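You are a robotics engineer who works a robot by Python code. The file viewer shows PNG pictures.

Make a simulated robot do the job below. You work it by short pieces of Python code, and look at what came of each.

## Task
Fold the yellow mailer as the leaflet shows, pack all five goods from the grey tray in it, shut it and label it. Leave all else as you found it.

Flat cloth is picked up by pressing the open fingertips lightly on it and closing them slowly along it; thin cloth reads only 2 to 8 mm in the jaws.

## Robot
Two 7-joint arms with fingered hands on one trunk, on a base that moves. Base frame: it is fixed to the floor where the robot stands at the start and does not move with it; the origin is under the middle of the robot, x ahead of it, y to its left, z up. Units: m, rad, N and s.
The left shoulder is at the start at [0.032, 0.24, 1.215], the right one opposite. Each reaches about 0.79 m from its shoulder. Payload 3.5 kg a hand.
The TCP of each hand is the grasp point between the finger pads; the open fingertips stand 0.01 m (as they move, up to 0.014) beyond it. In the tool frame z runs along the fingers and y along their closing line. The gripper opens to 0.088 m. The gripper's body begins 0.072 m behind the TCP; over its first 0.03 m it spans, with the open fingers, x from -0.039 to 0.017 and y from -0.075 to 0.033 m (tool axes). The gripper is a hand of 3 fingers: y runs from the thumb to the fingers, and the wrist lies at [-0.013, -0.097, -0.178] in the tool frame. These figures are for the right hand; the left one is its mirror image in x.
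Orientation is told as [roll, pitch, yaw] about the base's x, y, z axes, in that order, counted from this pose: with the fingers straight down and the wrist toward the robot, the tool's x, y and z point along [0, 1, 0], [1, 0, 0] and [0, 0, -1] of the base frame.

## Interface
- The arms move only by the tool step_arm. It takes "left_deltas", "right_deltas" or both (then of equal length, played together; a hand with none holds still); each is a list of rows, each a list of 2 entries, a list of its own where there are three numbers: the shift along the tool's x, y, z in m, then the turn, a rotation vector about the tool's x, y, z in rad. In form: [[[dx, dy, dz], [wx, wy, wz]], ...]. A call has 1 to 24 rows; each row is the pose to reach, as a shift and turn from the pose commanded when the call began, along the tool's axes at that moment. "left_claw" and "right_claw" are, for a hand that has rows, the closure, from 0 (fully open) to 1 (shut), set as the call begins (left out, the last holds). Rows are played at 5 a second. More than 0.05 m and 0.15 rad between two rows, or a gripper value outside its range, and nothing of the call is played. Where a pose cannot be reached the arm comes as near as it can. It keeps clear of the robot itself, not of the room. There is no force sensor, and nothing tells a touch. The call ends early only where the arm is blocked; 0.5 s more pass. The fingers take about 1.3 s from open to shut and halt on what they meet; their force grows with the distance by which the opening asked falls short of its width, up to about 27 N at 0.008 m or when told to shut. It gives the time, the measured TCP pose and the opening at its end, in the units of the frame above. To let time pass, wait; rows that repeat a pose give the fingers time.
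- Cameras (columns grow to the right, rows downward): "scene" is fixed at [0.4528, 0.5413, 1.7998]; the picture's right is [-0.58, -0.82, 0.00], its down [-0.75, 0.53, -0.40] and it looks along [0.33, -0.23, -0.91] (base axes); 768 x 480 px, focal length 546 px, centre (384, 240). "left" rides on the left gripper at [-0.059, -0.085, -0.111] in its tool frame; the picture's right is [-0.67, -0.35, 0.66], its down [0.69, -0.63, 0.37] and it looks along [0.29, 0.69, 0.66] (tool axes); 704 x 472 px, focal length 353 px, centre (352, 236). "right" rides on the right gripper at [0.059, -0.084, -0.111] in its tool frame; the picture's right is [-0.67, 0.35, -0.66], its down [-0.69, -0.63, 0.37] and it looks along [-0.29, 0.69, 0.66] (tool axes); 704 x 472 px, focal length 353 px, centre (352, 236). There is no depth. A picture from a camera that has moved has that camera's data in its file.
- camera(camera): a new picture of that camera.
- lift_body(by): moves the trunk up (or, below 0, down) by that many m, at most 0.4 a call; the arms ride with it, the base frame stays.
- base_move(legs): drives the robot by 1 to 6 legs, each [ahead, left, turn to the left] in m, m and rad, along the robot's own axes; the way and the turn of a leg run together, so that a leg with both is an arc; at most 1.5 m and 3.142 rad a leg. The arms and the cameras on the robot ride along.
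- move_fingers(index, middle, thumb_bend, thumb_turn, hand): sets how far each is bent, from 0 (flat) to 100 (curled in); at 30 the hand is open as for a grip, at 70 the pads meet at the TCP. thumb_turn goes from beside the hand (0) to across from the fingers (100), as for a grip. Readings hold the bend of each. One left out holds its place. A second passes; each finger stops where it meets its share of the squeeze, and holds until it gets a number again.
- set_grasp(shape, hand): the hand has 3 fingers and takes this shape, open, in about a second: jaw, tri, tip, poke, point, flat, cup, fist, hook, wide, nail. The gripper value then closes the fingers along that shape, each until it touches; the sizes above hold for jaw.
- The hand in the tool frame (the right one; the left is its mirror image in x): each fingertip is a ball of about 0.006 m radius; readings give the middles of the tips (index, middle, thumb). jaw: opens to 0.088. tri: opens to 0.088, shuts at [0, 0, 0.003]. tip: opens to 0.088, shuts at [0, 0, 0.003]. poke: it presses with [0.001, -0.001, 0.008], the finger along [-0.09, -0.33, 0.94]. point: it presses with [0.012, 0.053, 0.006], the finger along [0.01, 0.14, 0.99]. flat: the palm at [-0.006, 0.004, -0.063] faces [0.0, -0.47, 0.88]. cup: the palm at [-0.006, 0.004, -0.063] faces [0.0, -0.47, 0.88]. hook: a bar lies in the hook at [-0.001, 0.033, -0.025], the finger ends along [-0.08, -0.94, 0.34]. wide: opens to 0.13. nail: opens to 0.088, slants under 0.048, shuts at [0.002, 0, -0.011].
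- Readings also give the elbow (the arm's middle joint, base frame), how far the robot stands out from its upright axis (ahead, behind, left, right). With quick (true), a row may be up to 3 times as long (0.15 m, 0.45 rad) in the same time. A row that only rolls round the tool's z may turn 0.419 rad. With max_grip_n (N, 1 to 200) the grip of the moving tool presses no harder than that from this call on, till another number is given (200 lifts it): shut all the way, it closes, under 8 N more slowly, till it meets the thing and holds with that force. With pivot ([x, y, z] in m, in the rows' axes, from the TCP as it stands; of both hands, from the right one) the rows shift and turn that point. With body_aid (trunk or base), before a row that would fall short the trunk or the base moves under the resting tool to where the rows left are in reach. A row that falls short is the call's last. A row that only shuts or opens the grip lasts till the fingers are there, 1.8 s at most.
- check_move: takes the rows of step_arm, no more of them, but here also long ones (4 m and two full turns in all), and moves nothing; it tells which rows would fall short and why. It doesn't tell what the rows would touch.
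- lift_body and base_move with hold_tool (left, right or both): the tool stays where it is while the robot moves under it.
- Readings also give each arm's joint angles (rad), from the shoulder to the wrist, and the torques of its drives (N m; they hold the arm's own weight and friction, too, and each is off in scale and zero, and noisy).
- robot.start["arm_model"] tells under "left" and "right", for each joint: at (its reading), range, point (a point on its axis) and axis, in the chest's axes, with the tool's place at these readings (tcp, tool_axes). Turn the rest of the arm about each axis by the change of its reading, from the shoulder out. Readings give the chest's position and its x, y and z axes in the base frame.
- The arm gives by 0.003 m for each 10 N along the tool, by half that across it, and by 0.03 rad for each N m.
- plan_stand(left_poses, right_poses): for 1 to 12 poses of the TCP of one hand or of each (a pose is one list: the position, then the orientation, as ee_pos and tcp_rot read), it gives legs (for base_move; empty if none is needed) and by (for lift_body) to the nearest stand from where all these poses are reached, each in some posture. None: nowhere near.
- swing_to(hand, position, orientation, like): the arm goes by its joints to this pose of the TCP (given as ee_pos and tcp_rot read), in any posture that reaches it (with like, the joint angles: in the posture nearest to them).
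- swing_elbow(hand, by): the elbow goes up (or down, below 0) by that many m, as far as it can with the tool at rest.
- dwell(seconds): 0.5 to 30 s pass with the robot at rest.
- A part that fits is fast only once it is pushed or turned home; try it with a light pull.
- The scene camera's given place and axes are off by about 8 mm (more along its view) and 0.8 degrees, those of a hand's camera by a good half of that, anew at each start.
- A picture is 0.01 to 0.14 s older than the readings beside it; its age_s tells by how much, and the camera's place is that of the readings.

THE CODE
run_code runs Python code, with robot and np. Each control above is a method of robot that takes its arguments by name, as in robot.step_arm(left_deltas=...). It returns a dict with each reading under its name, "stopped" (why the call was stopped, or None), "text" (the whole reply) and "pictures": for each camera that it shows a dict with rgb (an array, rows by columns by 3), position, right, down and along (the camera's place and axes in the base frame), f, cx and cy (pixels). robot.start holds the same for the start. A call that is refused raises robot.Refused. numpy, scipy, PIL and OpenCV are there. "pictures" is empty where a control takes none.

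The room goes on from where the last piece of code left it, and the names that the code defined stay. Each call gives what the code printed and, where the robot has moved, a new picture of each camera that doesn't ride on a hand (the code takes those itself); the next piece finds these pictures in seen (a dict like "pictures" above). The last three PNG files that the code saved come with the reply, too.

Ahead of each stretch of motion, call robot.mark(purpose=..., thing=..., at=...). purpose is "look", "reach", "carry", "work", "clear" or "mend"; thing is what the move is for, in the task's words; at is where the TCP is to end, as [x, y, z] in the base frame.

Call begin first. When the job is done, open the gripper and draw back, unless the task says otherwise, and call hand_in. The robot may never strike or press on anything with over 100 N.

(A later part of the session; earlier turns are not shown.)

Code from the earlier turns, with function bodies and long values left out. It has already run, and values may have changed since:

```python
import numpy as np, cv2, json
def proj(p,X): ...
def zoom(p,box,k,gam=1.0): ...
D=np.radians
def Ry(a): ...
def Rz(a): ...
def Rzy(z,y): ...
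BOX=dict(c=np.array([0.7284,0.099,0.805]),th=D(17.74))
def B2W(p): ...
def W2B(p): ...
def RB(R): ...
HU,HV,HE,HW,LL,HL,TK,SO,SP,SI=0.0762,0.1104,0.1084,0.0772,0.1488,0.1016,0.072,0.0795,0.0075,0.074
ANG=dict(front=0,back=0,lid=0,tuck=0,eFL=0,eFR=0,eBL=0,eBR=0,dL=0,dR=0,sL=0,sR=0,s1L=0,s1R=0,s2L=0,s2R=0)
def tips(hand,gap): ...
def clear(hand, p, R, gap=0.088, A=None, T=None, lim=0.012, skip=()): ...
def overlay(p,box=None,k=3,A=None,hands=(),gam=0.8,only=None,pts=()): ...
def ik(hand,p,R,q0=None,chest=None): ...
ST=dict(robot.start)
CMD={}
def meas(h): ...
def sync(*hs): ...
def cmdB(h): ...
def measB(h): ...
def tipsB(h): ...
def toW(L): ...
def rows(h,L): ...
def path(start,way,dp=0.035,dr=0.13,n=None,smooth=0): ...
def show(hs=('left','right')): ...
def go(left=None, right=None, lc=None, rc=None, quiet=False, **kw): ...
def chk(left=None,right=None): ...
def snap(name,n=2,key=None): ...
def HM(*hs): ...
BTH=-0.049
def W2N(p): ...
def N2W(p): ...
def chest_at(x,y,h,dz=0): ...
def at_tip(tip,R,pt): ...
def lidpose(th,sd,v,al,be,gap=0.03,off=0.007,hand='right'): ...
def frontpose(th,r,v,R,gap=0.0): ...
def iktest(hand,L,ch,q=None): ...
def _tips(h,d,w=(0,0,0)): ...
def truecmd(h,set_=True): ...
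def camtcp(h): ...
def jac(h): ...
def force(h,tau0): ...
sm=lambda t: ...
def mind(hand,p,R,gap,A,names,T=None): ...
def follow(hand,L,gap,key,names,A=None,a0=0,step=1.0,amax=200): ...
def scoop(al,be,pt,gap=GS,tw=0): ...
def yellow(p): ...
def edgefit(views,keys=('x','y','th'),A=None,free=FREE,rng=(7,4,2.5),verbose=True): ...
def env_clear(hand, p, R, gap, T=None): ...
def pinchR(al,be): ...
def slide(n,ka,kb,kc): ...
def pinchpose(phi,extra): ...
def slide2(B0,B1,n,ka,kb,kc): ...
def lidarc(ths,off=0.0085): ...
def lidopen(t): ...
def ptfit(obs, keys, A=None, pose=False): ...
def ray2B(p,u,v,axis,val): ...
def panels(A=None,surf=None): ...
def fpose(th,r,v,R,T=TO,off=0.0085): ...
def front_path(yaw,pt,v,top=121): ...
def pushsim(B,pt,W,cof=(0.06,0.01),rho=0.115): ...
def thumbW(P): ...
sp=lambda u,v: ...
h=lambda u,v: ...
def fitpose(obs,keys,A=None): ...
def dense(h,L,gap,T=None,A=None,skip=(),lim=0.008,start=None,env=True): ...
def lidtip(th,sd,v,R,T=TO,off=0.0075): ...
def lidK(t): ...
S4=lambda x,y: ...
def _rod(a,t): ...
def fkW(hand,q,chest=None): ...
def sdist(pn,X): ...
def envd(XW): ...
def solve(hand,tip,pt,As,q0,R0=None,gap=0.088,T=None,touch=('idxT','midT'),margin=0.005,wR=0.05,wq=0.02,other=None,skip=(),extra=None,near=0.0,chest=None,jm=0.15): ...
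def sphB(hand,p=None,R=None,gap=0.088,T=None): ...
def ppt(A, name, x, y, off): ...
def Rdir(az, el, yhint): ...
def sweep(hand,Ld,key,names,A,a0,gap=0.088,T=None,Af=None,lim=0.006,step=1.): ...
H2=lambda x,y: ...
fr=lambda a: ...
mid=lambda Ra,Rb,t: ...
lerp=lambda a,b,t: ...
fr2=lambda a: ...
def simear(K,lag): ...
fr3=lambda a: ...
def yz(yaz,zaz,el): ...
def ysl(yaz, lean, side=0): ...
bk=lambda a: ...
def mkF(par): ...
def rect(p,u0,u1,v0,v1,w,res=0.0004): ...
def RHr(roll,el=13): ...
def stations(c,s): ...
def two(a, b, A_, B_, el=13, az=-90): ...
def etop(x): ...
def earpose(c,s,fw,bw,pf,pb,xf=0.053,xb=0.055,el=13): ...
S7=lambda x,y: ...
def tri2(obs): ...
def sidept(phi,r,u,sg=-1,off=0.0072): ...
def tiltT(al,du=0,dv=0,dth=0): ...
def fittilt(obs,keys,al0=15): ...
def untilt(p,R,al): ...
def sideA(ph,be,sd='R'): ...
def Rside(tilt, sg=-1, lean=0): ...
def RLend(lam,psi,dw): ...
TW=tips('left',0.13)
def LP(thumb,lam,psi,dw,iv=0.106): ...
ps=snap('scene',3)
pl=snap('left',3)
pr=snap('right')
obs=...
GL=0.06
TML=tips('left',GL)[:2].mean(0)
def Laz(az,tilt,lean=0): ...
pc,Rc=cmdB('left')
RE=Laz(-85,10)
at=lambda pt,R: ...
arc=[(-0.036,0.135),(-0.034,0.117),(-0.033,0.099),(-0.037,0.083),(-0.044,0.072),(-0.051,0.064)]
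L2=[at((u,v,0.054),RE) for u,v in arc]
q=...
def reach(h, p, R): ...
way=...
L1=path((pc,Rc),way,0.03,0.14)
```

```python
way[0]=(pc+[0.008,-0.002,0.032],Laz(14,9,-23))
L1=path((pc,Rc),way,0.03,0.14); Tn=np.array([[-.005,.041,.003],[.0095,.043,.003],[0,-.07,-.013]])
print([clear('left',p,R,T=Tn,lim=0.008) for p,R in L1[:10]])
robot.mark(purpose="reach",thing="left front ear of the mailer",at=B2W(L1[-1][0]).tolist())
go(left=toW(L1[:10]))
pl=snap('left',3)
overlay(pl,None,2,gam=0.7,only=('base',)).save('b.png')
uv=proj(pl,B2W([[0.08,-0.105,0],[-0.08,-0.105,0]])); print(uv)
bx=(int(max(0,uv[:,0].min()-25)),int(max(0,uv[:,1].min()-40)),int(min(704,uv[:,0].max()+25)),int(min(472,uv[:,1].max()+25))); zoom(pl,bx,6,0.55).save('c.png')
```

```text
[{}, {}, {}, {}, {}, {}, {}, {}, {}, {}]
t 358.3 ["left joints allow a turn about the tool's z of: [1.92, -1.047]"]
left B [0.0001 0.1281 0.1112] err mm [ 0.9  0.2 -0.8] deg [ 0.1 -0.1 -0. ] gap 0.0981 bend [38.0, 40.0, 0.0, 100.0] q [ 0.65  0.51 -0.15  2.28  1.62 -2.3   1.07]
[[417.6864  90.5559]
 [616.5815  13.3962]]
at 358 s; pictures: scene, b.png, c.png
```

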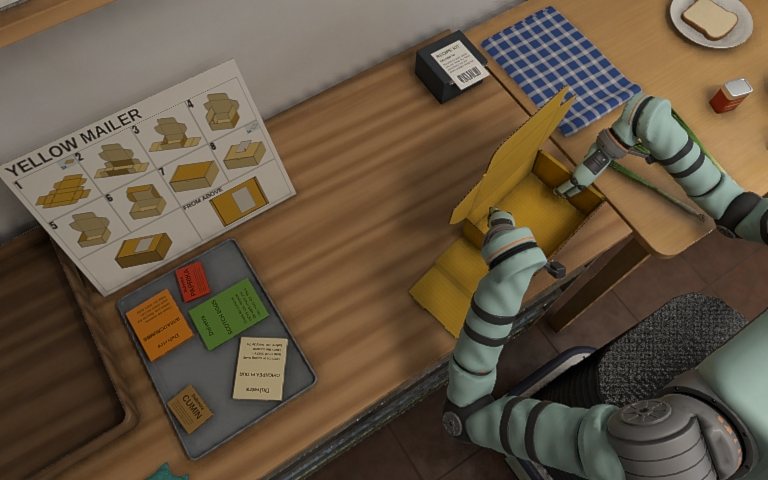

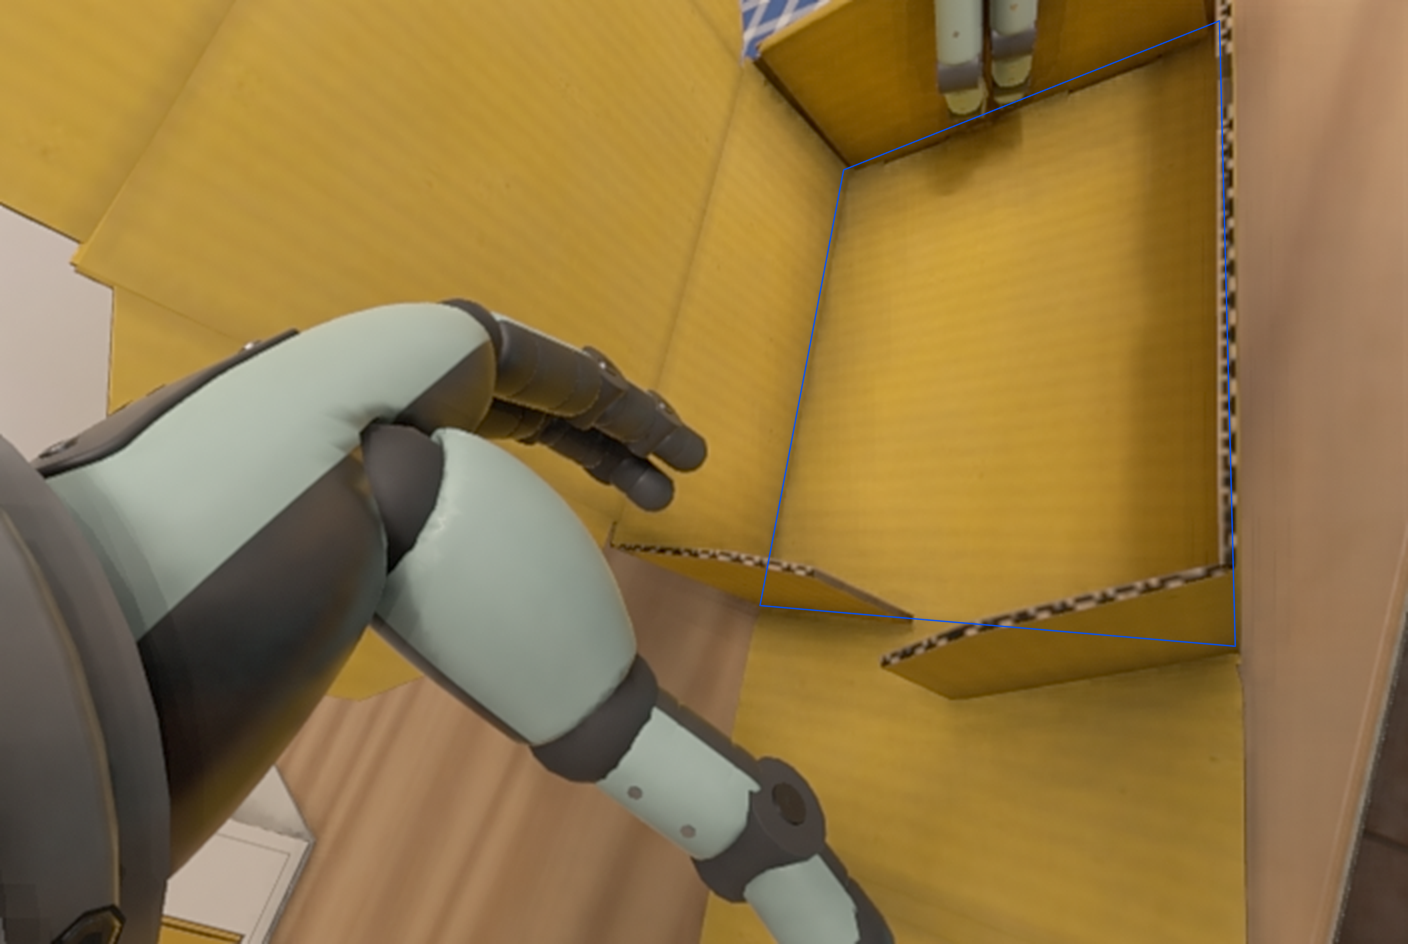

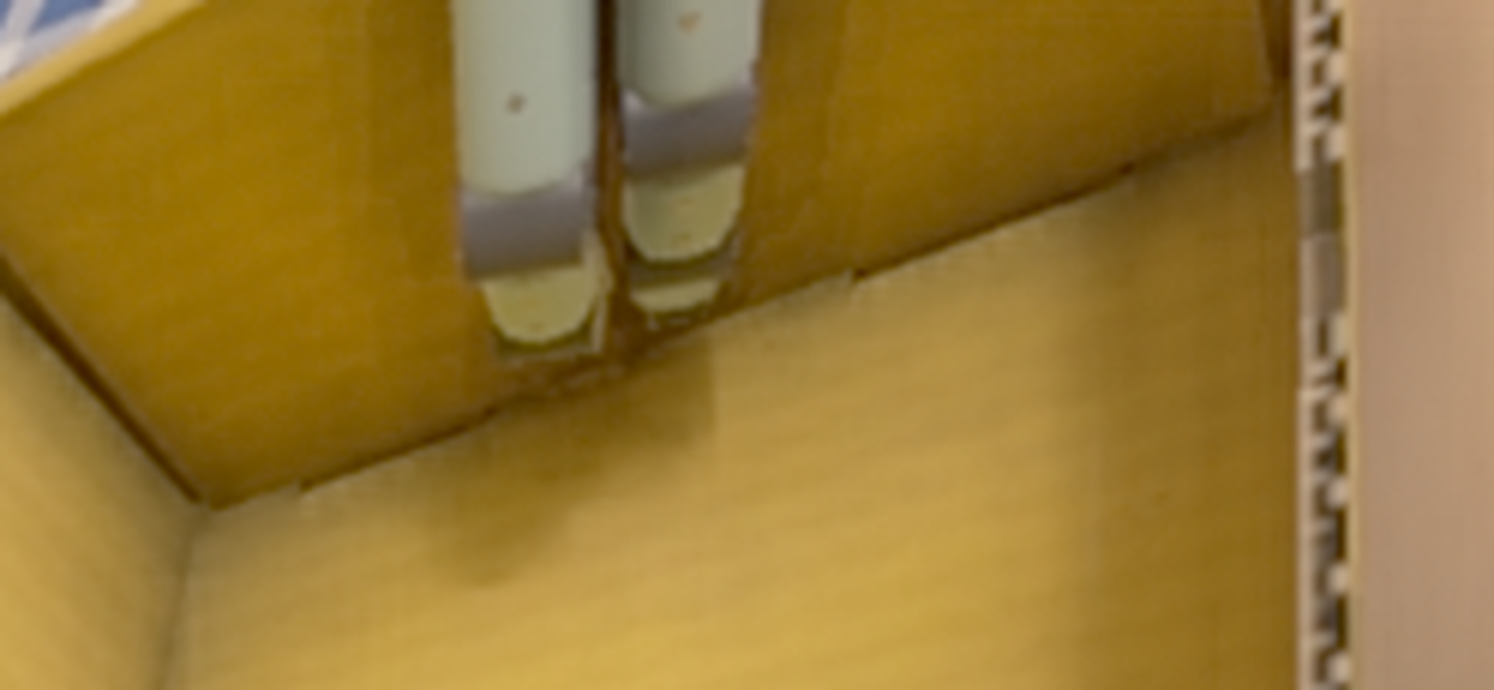

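```python
robot.mark(purpose="work",thing="left front ear of the mailer",at=B2W(L2[-1][0]).tolist())
go(left=toW(L1[10:]+L2),lc=1-GL/0.13)
pl=snap('left',2); ps=snap('scene',3); print(tipsB('left'))
overlay(pl,None,2,A=dict(eFL=158),gam=0.7).save('b.png'); overlay(ps,(400,40,700,340),4,A=dict(eFL=158)).save('a.png')
```

```text
t 361.2 ["left joints allow a turn about the tool's z of: [4.363, -1.222]"]
left B [-0.0552  0.1007  0.0504] err mm [ 1.   1.2 -0.3] deg [-0.1 -0.1  0.1] gap 0.0602 bend [43.0, 43.0, 43.0, 99.0] q [ 0.4   0.23 -0.02  2.22  1.77 -2.21  0.18]
[[-0.0572  0.0645  0.0527]
 [-0.0432  0.0651  0.0545]
 [-0.0577  0.1368  0.0419]]
at 361 s; pictures: scene, b.png, a.png
```

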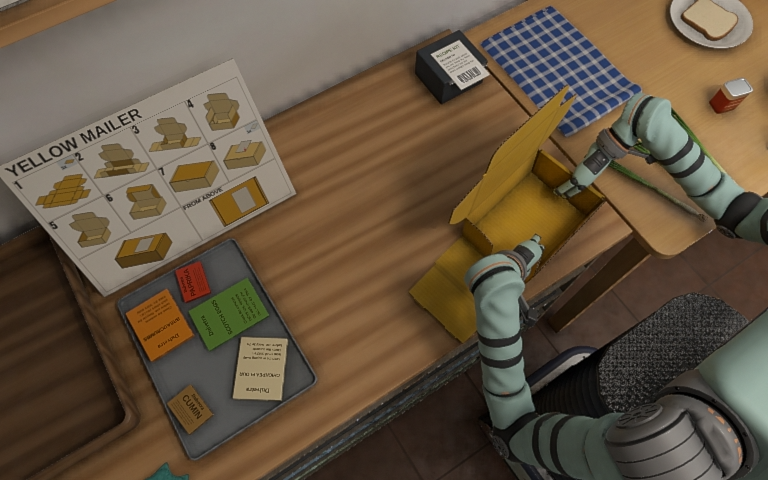

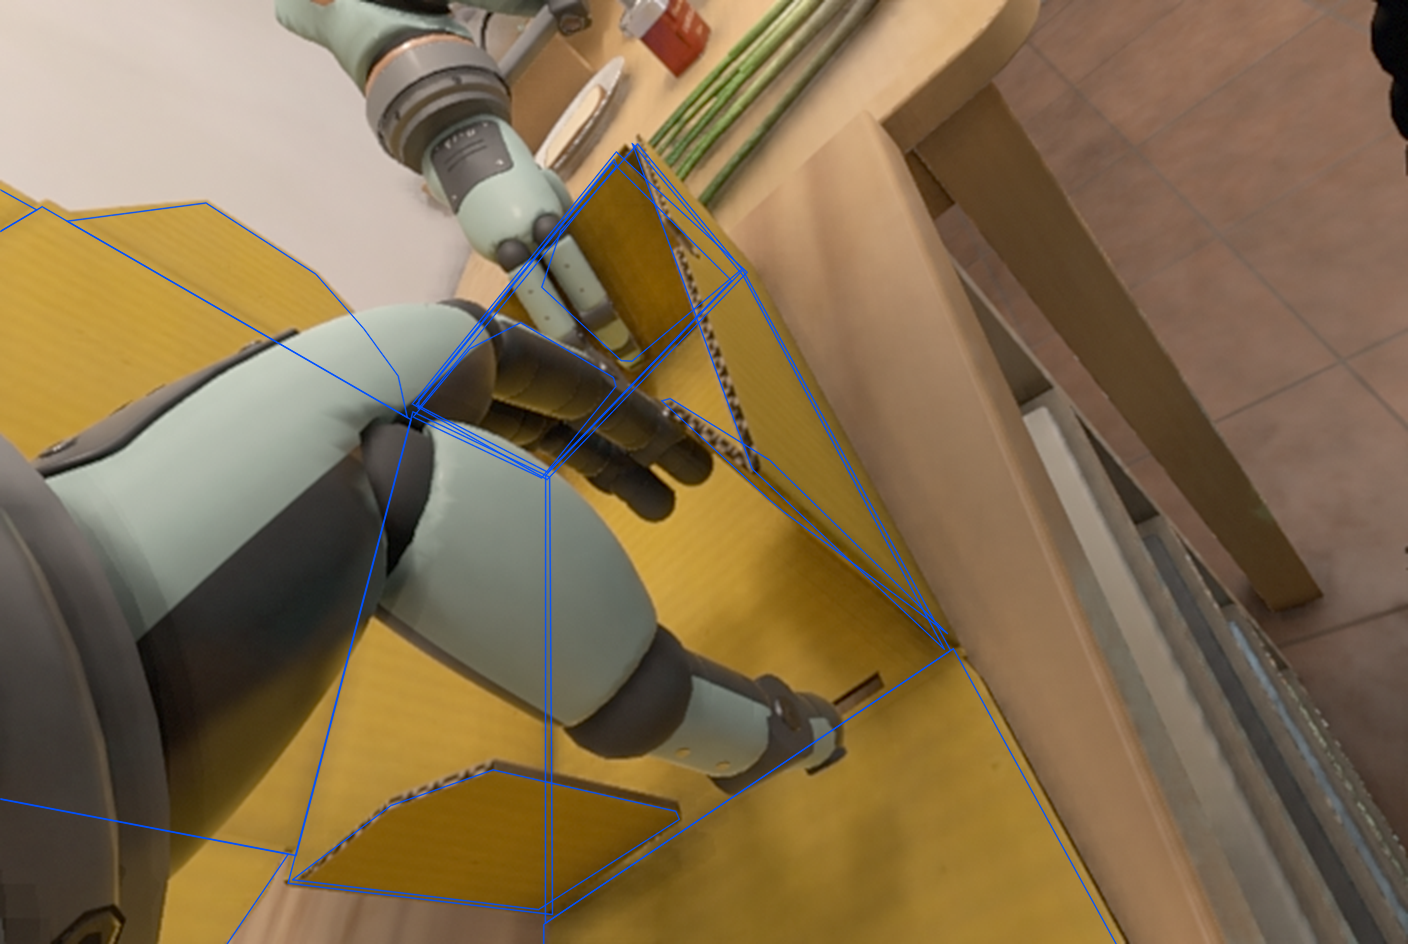

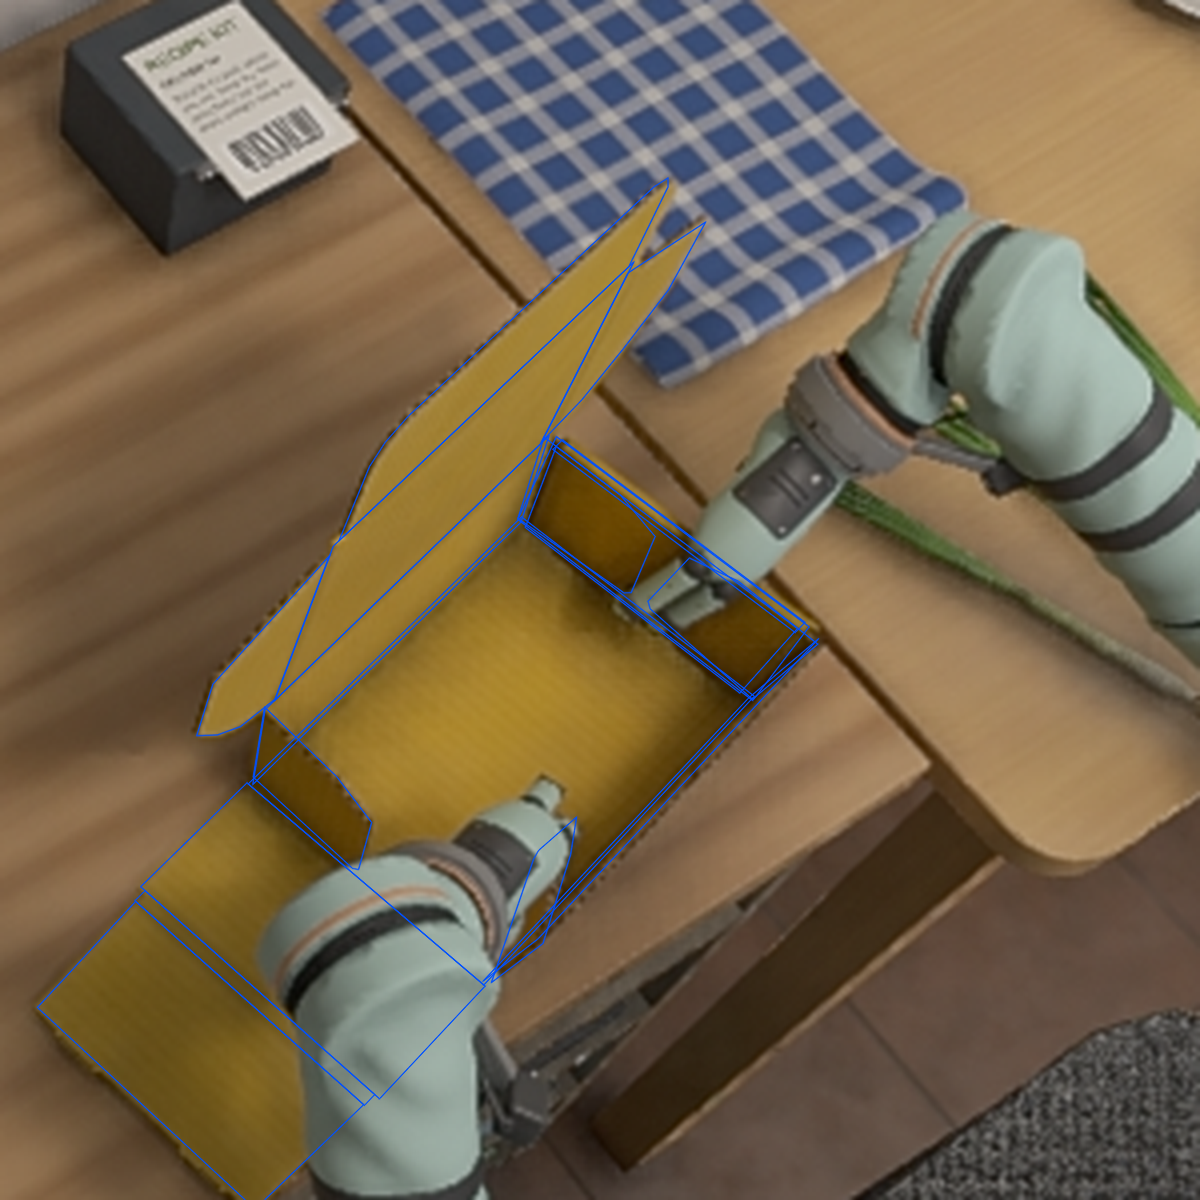

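```python
ANG['eFL']=88
pr0,Rr0=cmdB('right'); print(pr0)
dth=D(4.5); piv=np.array([-0.004,-0.107,0]); sh=np.array([-0.005,0,0])
def mv(p,R,t,dw): return piv+Rz(dth*t)@(p-piv)+sh*t+[0,0,dw],Rz(dth*t)@R
LRr=[mv(pr0,Rr0,t,dw) for t,dw in ((0,0.005),(0,0.0095),(0.15,0.0105),(0.4,0.0105),(0.7,0.0105),(1,0.0105),(1.05,0.0095),(1.05,0.005),(1.05,0.002))]
BOXN=dict(c=B2W(piv+Rz(dth)@(-piv)+sh),th=BOX['th']+dth); print(W2N(BOXN['c']),np.degrees(BOXN['th']-BTH))
toWN=lambda p,R:(BOXN['c']+Rz(BOXN['th'])@p,Rz(BOXN['th'])@R)
TWm=TW[:2].mean(0); atW=lambda pt,R:(np.array(pt)-R@TWm,R)
La=toW([at((u,v,w),RE) for u,v,w in ((-0.043,0.074,0.055),(-0.034,0.095,0.057),(-0.034,0.120,0.060),(-0.038,0.150,0.066))])
RS=Laz(-80,46); App=toWN(*atW((-0.068,0.292,-0.012),RS))
way=[toWN(*atW((-0.05,0.21,0.075),Laz(-83,22))),toWN(*atW((-0.068,0.285,0.035),Laz(-81,38))),App]
Lb=path(La[-1],way,0.035,0.13); print(len(Lb))
for p,R in Lb: print(np.round(W2N(p),3),env_clear('left',p,R,0.13),env_clear('left',p,R,0.07),clear('left',W2B(p),Rz(-BOX['th'])@R,0.13))
print(chk(left=La+Lb,right=toW(LRr))[:400])
UP1=[toWN(*atW(pt,Laz(az,tl))) for pt,az,tl in (((-0.063,0.253,-0.012),-80,46),((-0.06,0.252,0.02),-80,42),((-0.045,0.24,0.06),-82,36),((-0.02,0.218,0.092),-84,28))]
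print(chk(left=La+Lb+UP1)[:400])
for p,R in UP1: print(env_clear('left',p,R,0.13))
```

```text
[-0.0032 -0.1166  0.01  ]
[0.1155 0.1711 0.0018] 16.95263140112537
7
[0.023 0.369 0.056] {} {} {}
[-0.     0.392  0.048] {} {} {}
[-0.022  0.415  0.038] {} {} {}
[-0.036  0.437  0.016] {} {} {}
[-0.05   0.458 -0.006] {} {} {}
[-0.056  0.467 -0.035] {} {} {}
[-0.056  0.467 -0.069] {} {} {}
every row is in reach
left fingertips at the last pose, as now bent (base frame): [[0.509, 0.303, 0.756], [0.522, 0.31, 0.757], [0.492, 0.353, 0.705]]
right fingertips at the last pose, as now bent (base frame): [[0.675, -0.073, 0.81], [0.687, -0.068, 0.815], [0.685, -0.089, 0.813]]
every row is in reach
left fingertips at the last pose, as now bent (base frame): [[0.571, 0.254, 0.866], [0.584, 0.259, 0.867], [0.553, 0.317, 0.833]]
{'bench': ('midT', 6)}
{}
{}
{}
at 361 s; pictures: scene
```

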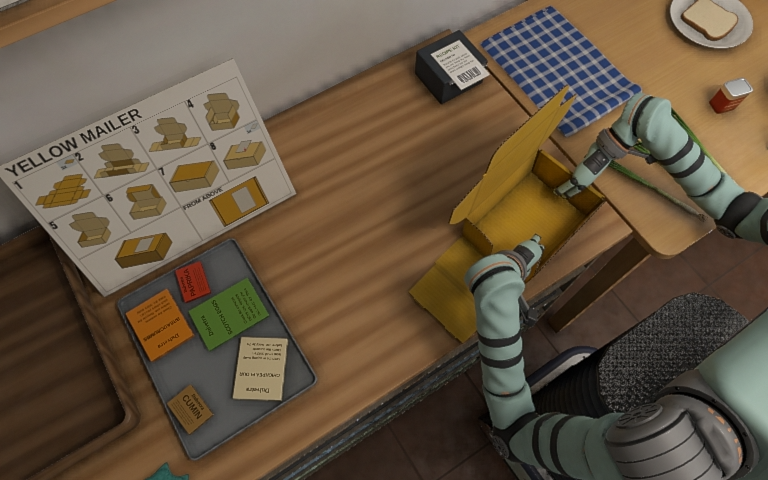

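```python
robot.mark(purpose="reach",thing="left side wall of the mailer",at=App[0].tolist())
RW=toW(LRr)
go(left=La,right=[CMD['right']]*2+RW[:2],rc=1.0,max_grip_n=18,quiet=True)
go(left=Lb,right=RW[2:],lc=0.0)
BOX.update(BOXN)
pl=snap('left',2); ps=snap('scene',3); pr=snap('right'); print(tipsB('left'))
overlay(pl,None,2,gam=0.7).save('b.png'); overlay(ps,(400,40,700,380),4).save('a.png'); overlay(pr,None,2).save('c.png')
```

```text
t 364.8 ["left joints allow a turn about the tool's z of: [2.967, -1.396]", "right joints allow a turn about the tool's z of: [1.396, -3.491]"]
left B [-0.117   0.3236 -0.0717] err mm [ 0.  -1.8 -1.1] deg [-0.   0.1 -0.1] gap 0.1296 bend [13.0, 15.0, 0.0, 100.0] q [-0.14  0.23  0.61  1.66  2.55 -2.14 -0.89]
right B [-0.0078 -0.1167  0.0191] err mm [-0.1 -0.3  7.1] deg [-0.3  0.8 -0.2] gap 0.0119 bend [62.0, 62.0, 72.0, 100.0] q [ 0.66  0.35 -0.19  1.76  1.81 -2.05 -0.61]
[[-0.0756  0.2908 -0.0124]
 [-0.0621  0.291  -0.0127]
 [-0.088   0.389  -0.1137]]
at 365 s; pictures: scene, b.png, a.png, c.png
```

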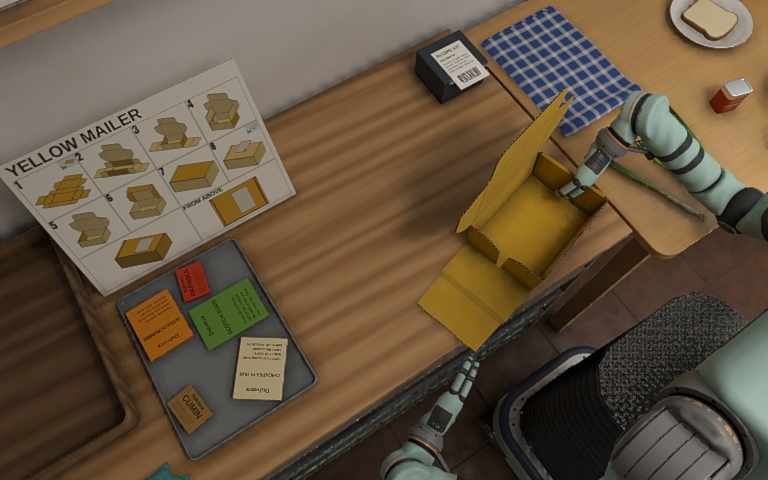

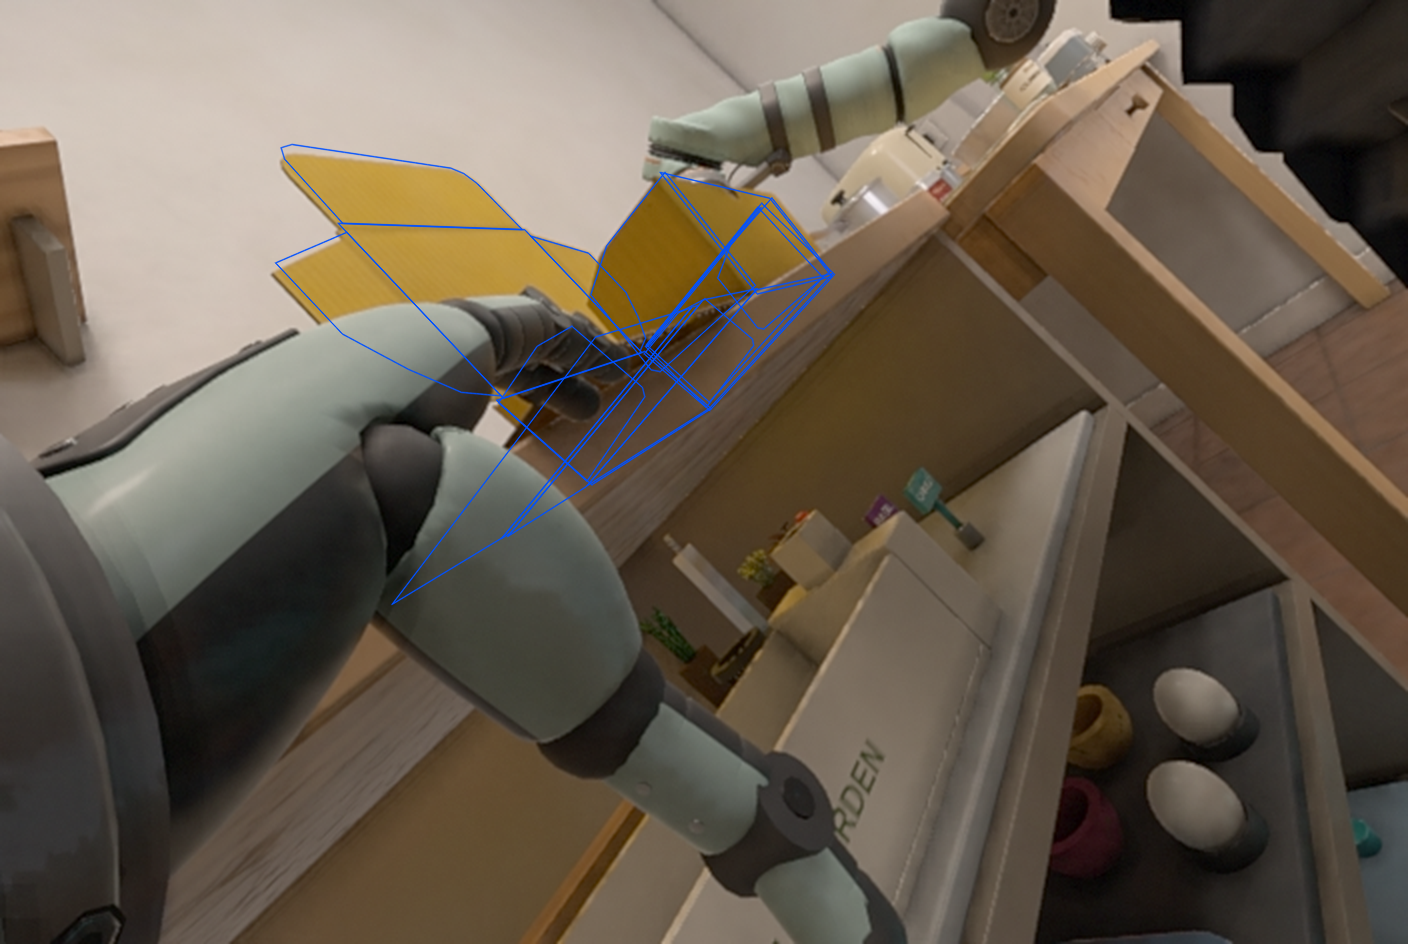

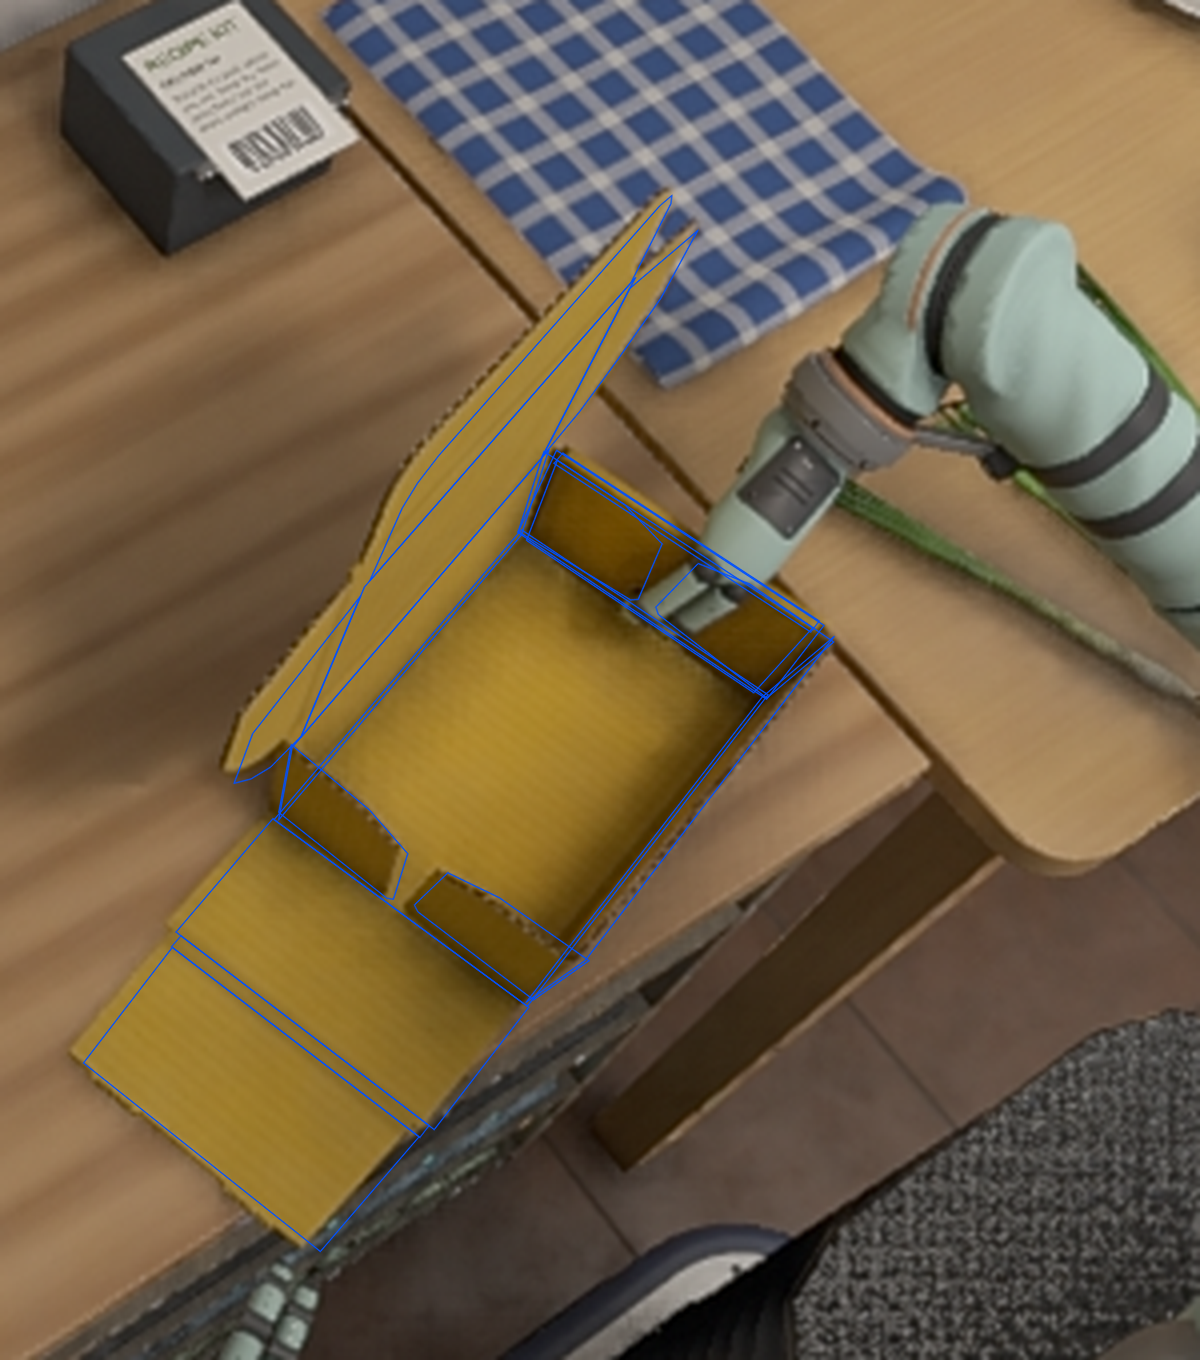

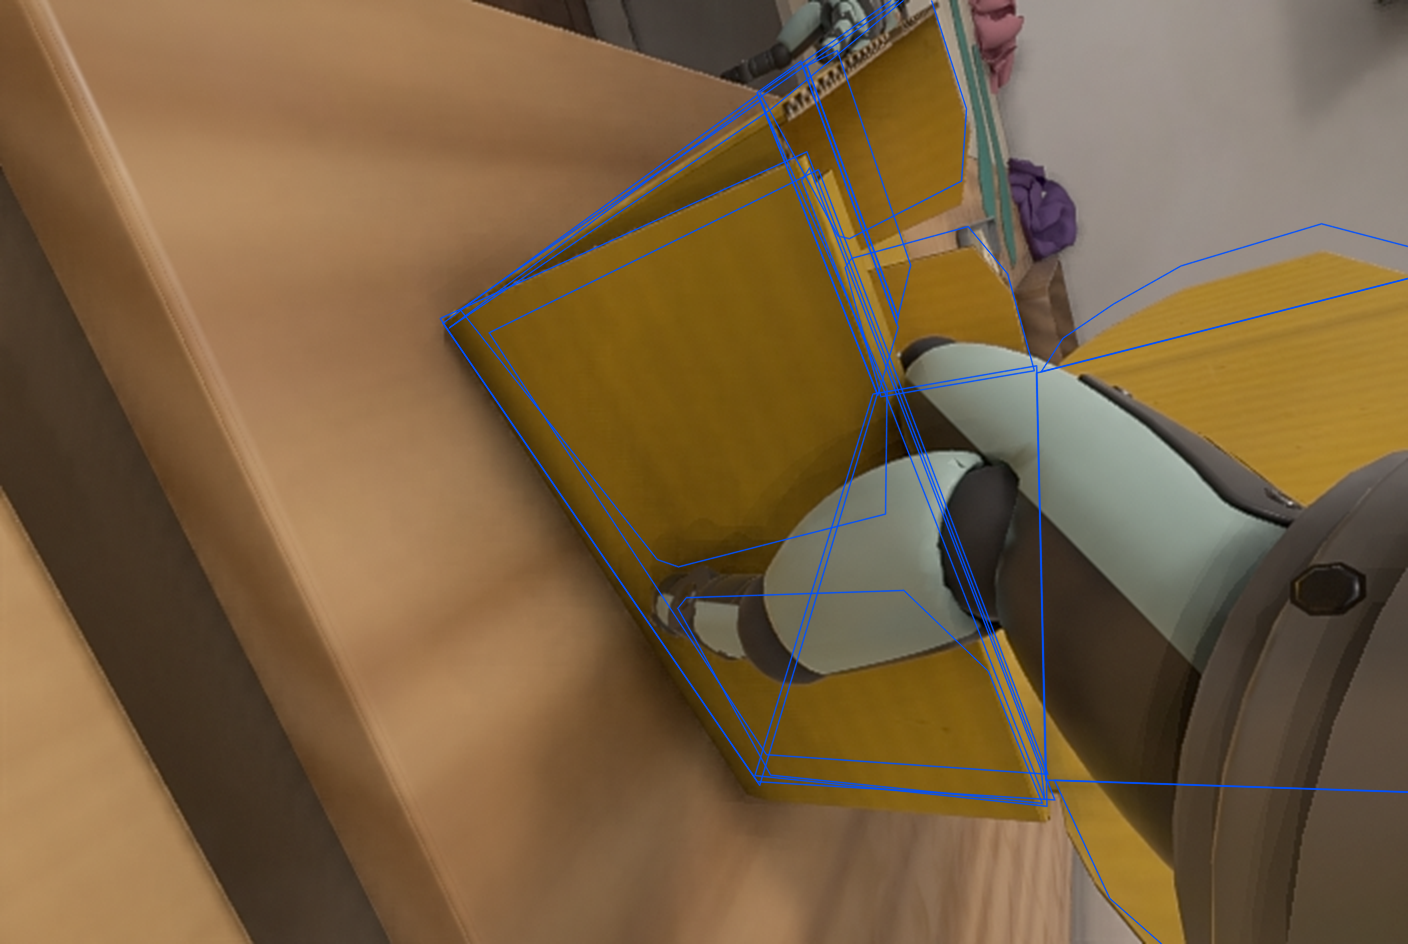

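```python
obs=[(ps,'s2L',(SI,.070),S4(70,1053)),(ps,'s2L',(SI,-.070),S4(308,1245)),(ps,'sL',(SO,.077),S4(167,923)),(ps,'sL',(SO,-.077),S4(422,1122)),(ps,'tuck',(.067,-.09),S4(665,189)),(ps,'dL',(.068,.065),S4(222,768)),(ps,'back',(HW,HE),S4(285,742)),(ps,'eFL',(.0725,.060),S4(442,872)),(ps,'eBL',(.0725,.060),S4(398,847)),(ps,'back',(0,-HE),S4(521,531)),
(pr,'sR',(0,-.077),H2(446,328)),(pr,'sR',(0,.077),H2(750,795)),(pl,'front',(HW,HE),H2(663,176)),(pl,'front',(HW,-HE),H2(772,195))]
fitpose(obs,['front','back','lid','eBL','eFL'])
print(tipsB('left'), 'corner X',W2N(B2W([-0.07,0.2714,0])))
pc,Rc=cmdB('left')
KU=[atW(pt,Laz(az,tl)) for pt,az,tl in (((-0.0665,0.272,-0.013),-80,46),((-0.0655,0.254,-0.012),-80,46),((-0.063,0.252,0.006),-80,44),((-0.057,0.249,0.03),-81,41),((-0.043,0.238,0.063),-82,36),((-0.018,0.217,0.093),-85,28))]
LU=KU[:3]+path(KU[2],KU[3:],0.02,0.12)
for p,R in LU: print(np.round(p+TWm@R.T,3),env_clear('left',B2W(p),RB(R),0.13))
print(chk(left=toW(LU))[:100])
```

```text
{'front': 79.8, 'back': 85.3, 'lid': 5.8, 'eBL': 84.9, 'eFL': 85.2, 'du': 3.5, 'dv': -0.7, 'dth': -0.9} res [ 1.2 -0.8 -0.4 -1.1  0.4 -0.5  0.3 -0.   0.1 -0.6  0.6  0.8  0.  -1.3  0.6  0.4 -0.1 -0.1 -0.3  0.1  0.3 -0.5  2.7 -1.2 -1.8 -0.9  0.3  0.9]
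bench frame [0.119  0.1714 0.0018] 16.094192326945098
[[-0.0834  0.2903 -0.0124]
 [-0.0699  0.2907 -0.0127]
 [-0.0973  0.3883 -0.1137]] corner X [-0.0235  0.4128  0.0018]
[-0.066  0.272 -0.013] {'bench': ('midT', 8)}
[-0.066  0.254 -0.012] {'bench': ('midT', 2)}
[-0.063  0.252  0.006] {'bench': ('midT', 3)}
[-0.059  0.25   0.023] {}
[-0.053  0.246  0.039] {}
[-0.046  0.241  0.055] {}
[-0.038  0.234  0.069] {}
[-0.028  0.225  0.081] {}
[-0.018  0.217  0.093] {}
every row is in reach
left fingertips at the last pose, as now bent (base frame): [[0.587, 0.234, 0.
at 365 s; pictures: scene
```

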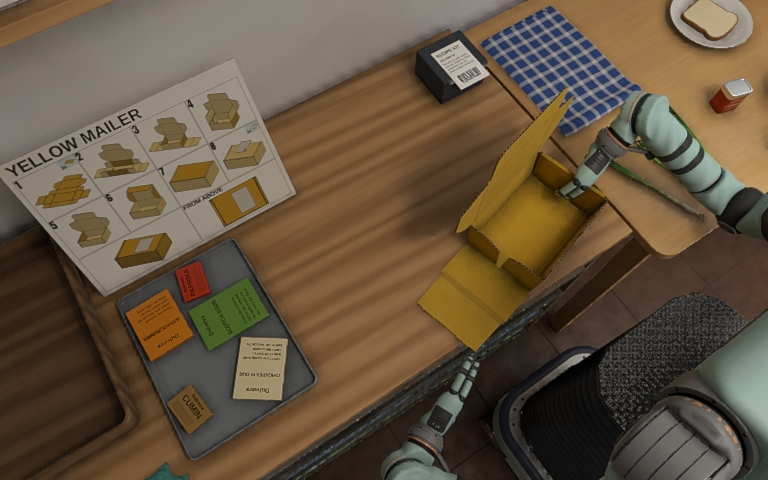

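```python
KU=[atW(pt,Laz(az,tl)) for pt,az,tl in (((-0.070,0.272,-0.015),-80,47),((-0.067,0.255,-0.015),-80,47),((-0.066,0.252,0.002),-80,45),((-0.057,0.247,0.03),-81,41),((-0.043,0.236,0.063),-82,36),((-0.018,0.215,0.093),-85,28))]
LU=KU[:3]+path(KU[2],KU[3:],0.02,0.12)
robot.mark(purpose="work",thing="left side wall of the mailer",at=B2W(LU[-1][0]).tolist())
go(left=toW(LU))
pl=snap('left',2); ps=snap('scene',3); pr=snap('right'); print(tipsB('left'))
A=sideA(43,11,'L')
overlay(pl,None,2,A=A,gam=0.7).save('b.png'); overlay(ps,(400,40,700,380),4,A=A).save('a.png'); overlay(pr,None,2,A=A,only=('sL','s2L')).save('c.png')
```

```text
t 367.2 ["left joints allow a turn about the tool's z of: [3.665, -1.222]"]
left B [-0.0251  0.2726  0.0501] err mm [0.1 0.4 0. ] deg [-0.1  0.1  0.1] gap 0.13 bend [13.0, 15.0, 0.0, 100.0] q [ 0.03  0.58  0.39  2.06  2.28 -1.81 -0.45]
[[-0.0247  0.2164  0.0944]
 [-0.0113  0.2157  0.0934]
 [-0.0313  0.3415  0.0283]]
at 367 s; pictures: scene, b.png, a.png, c.png
```

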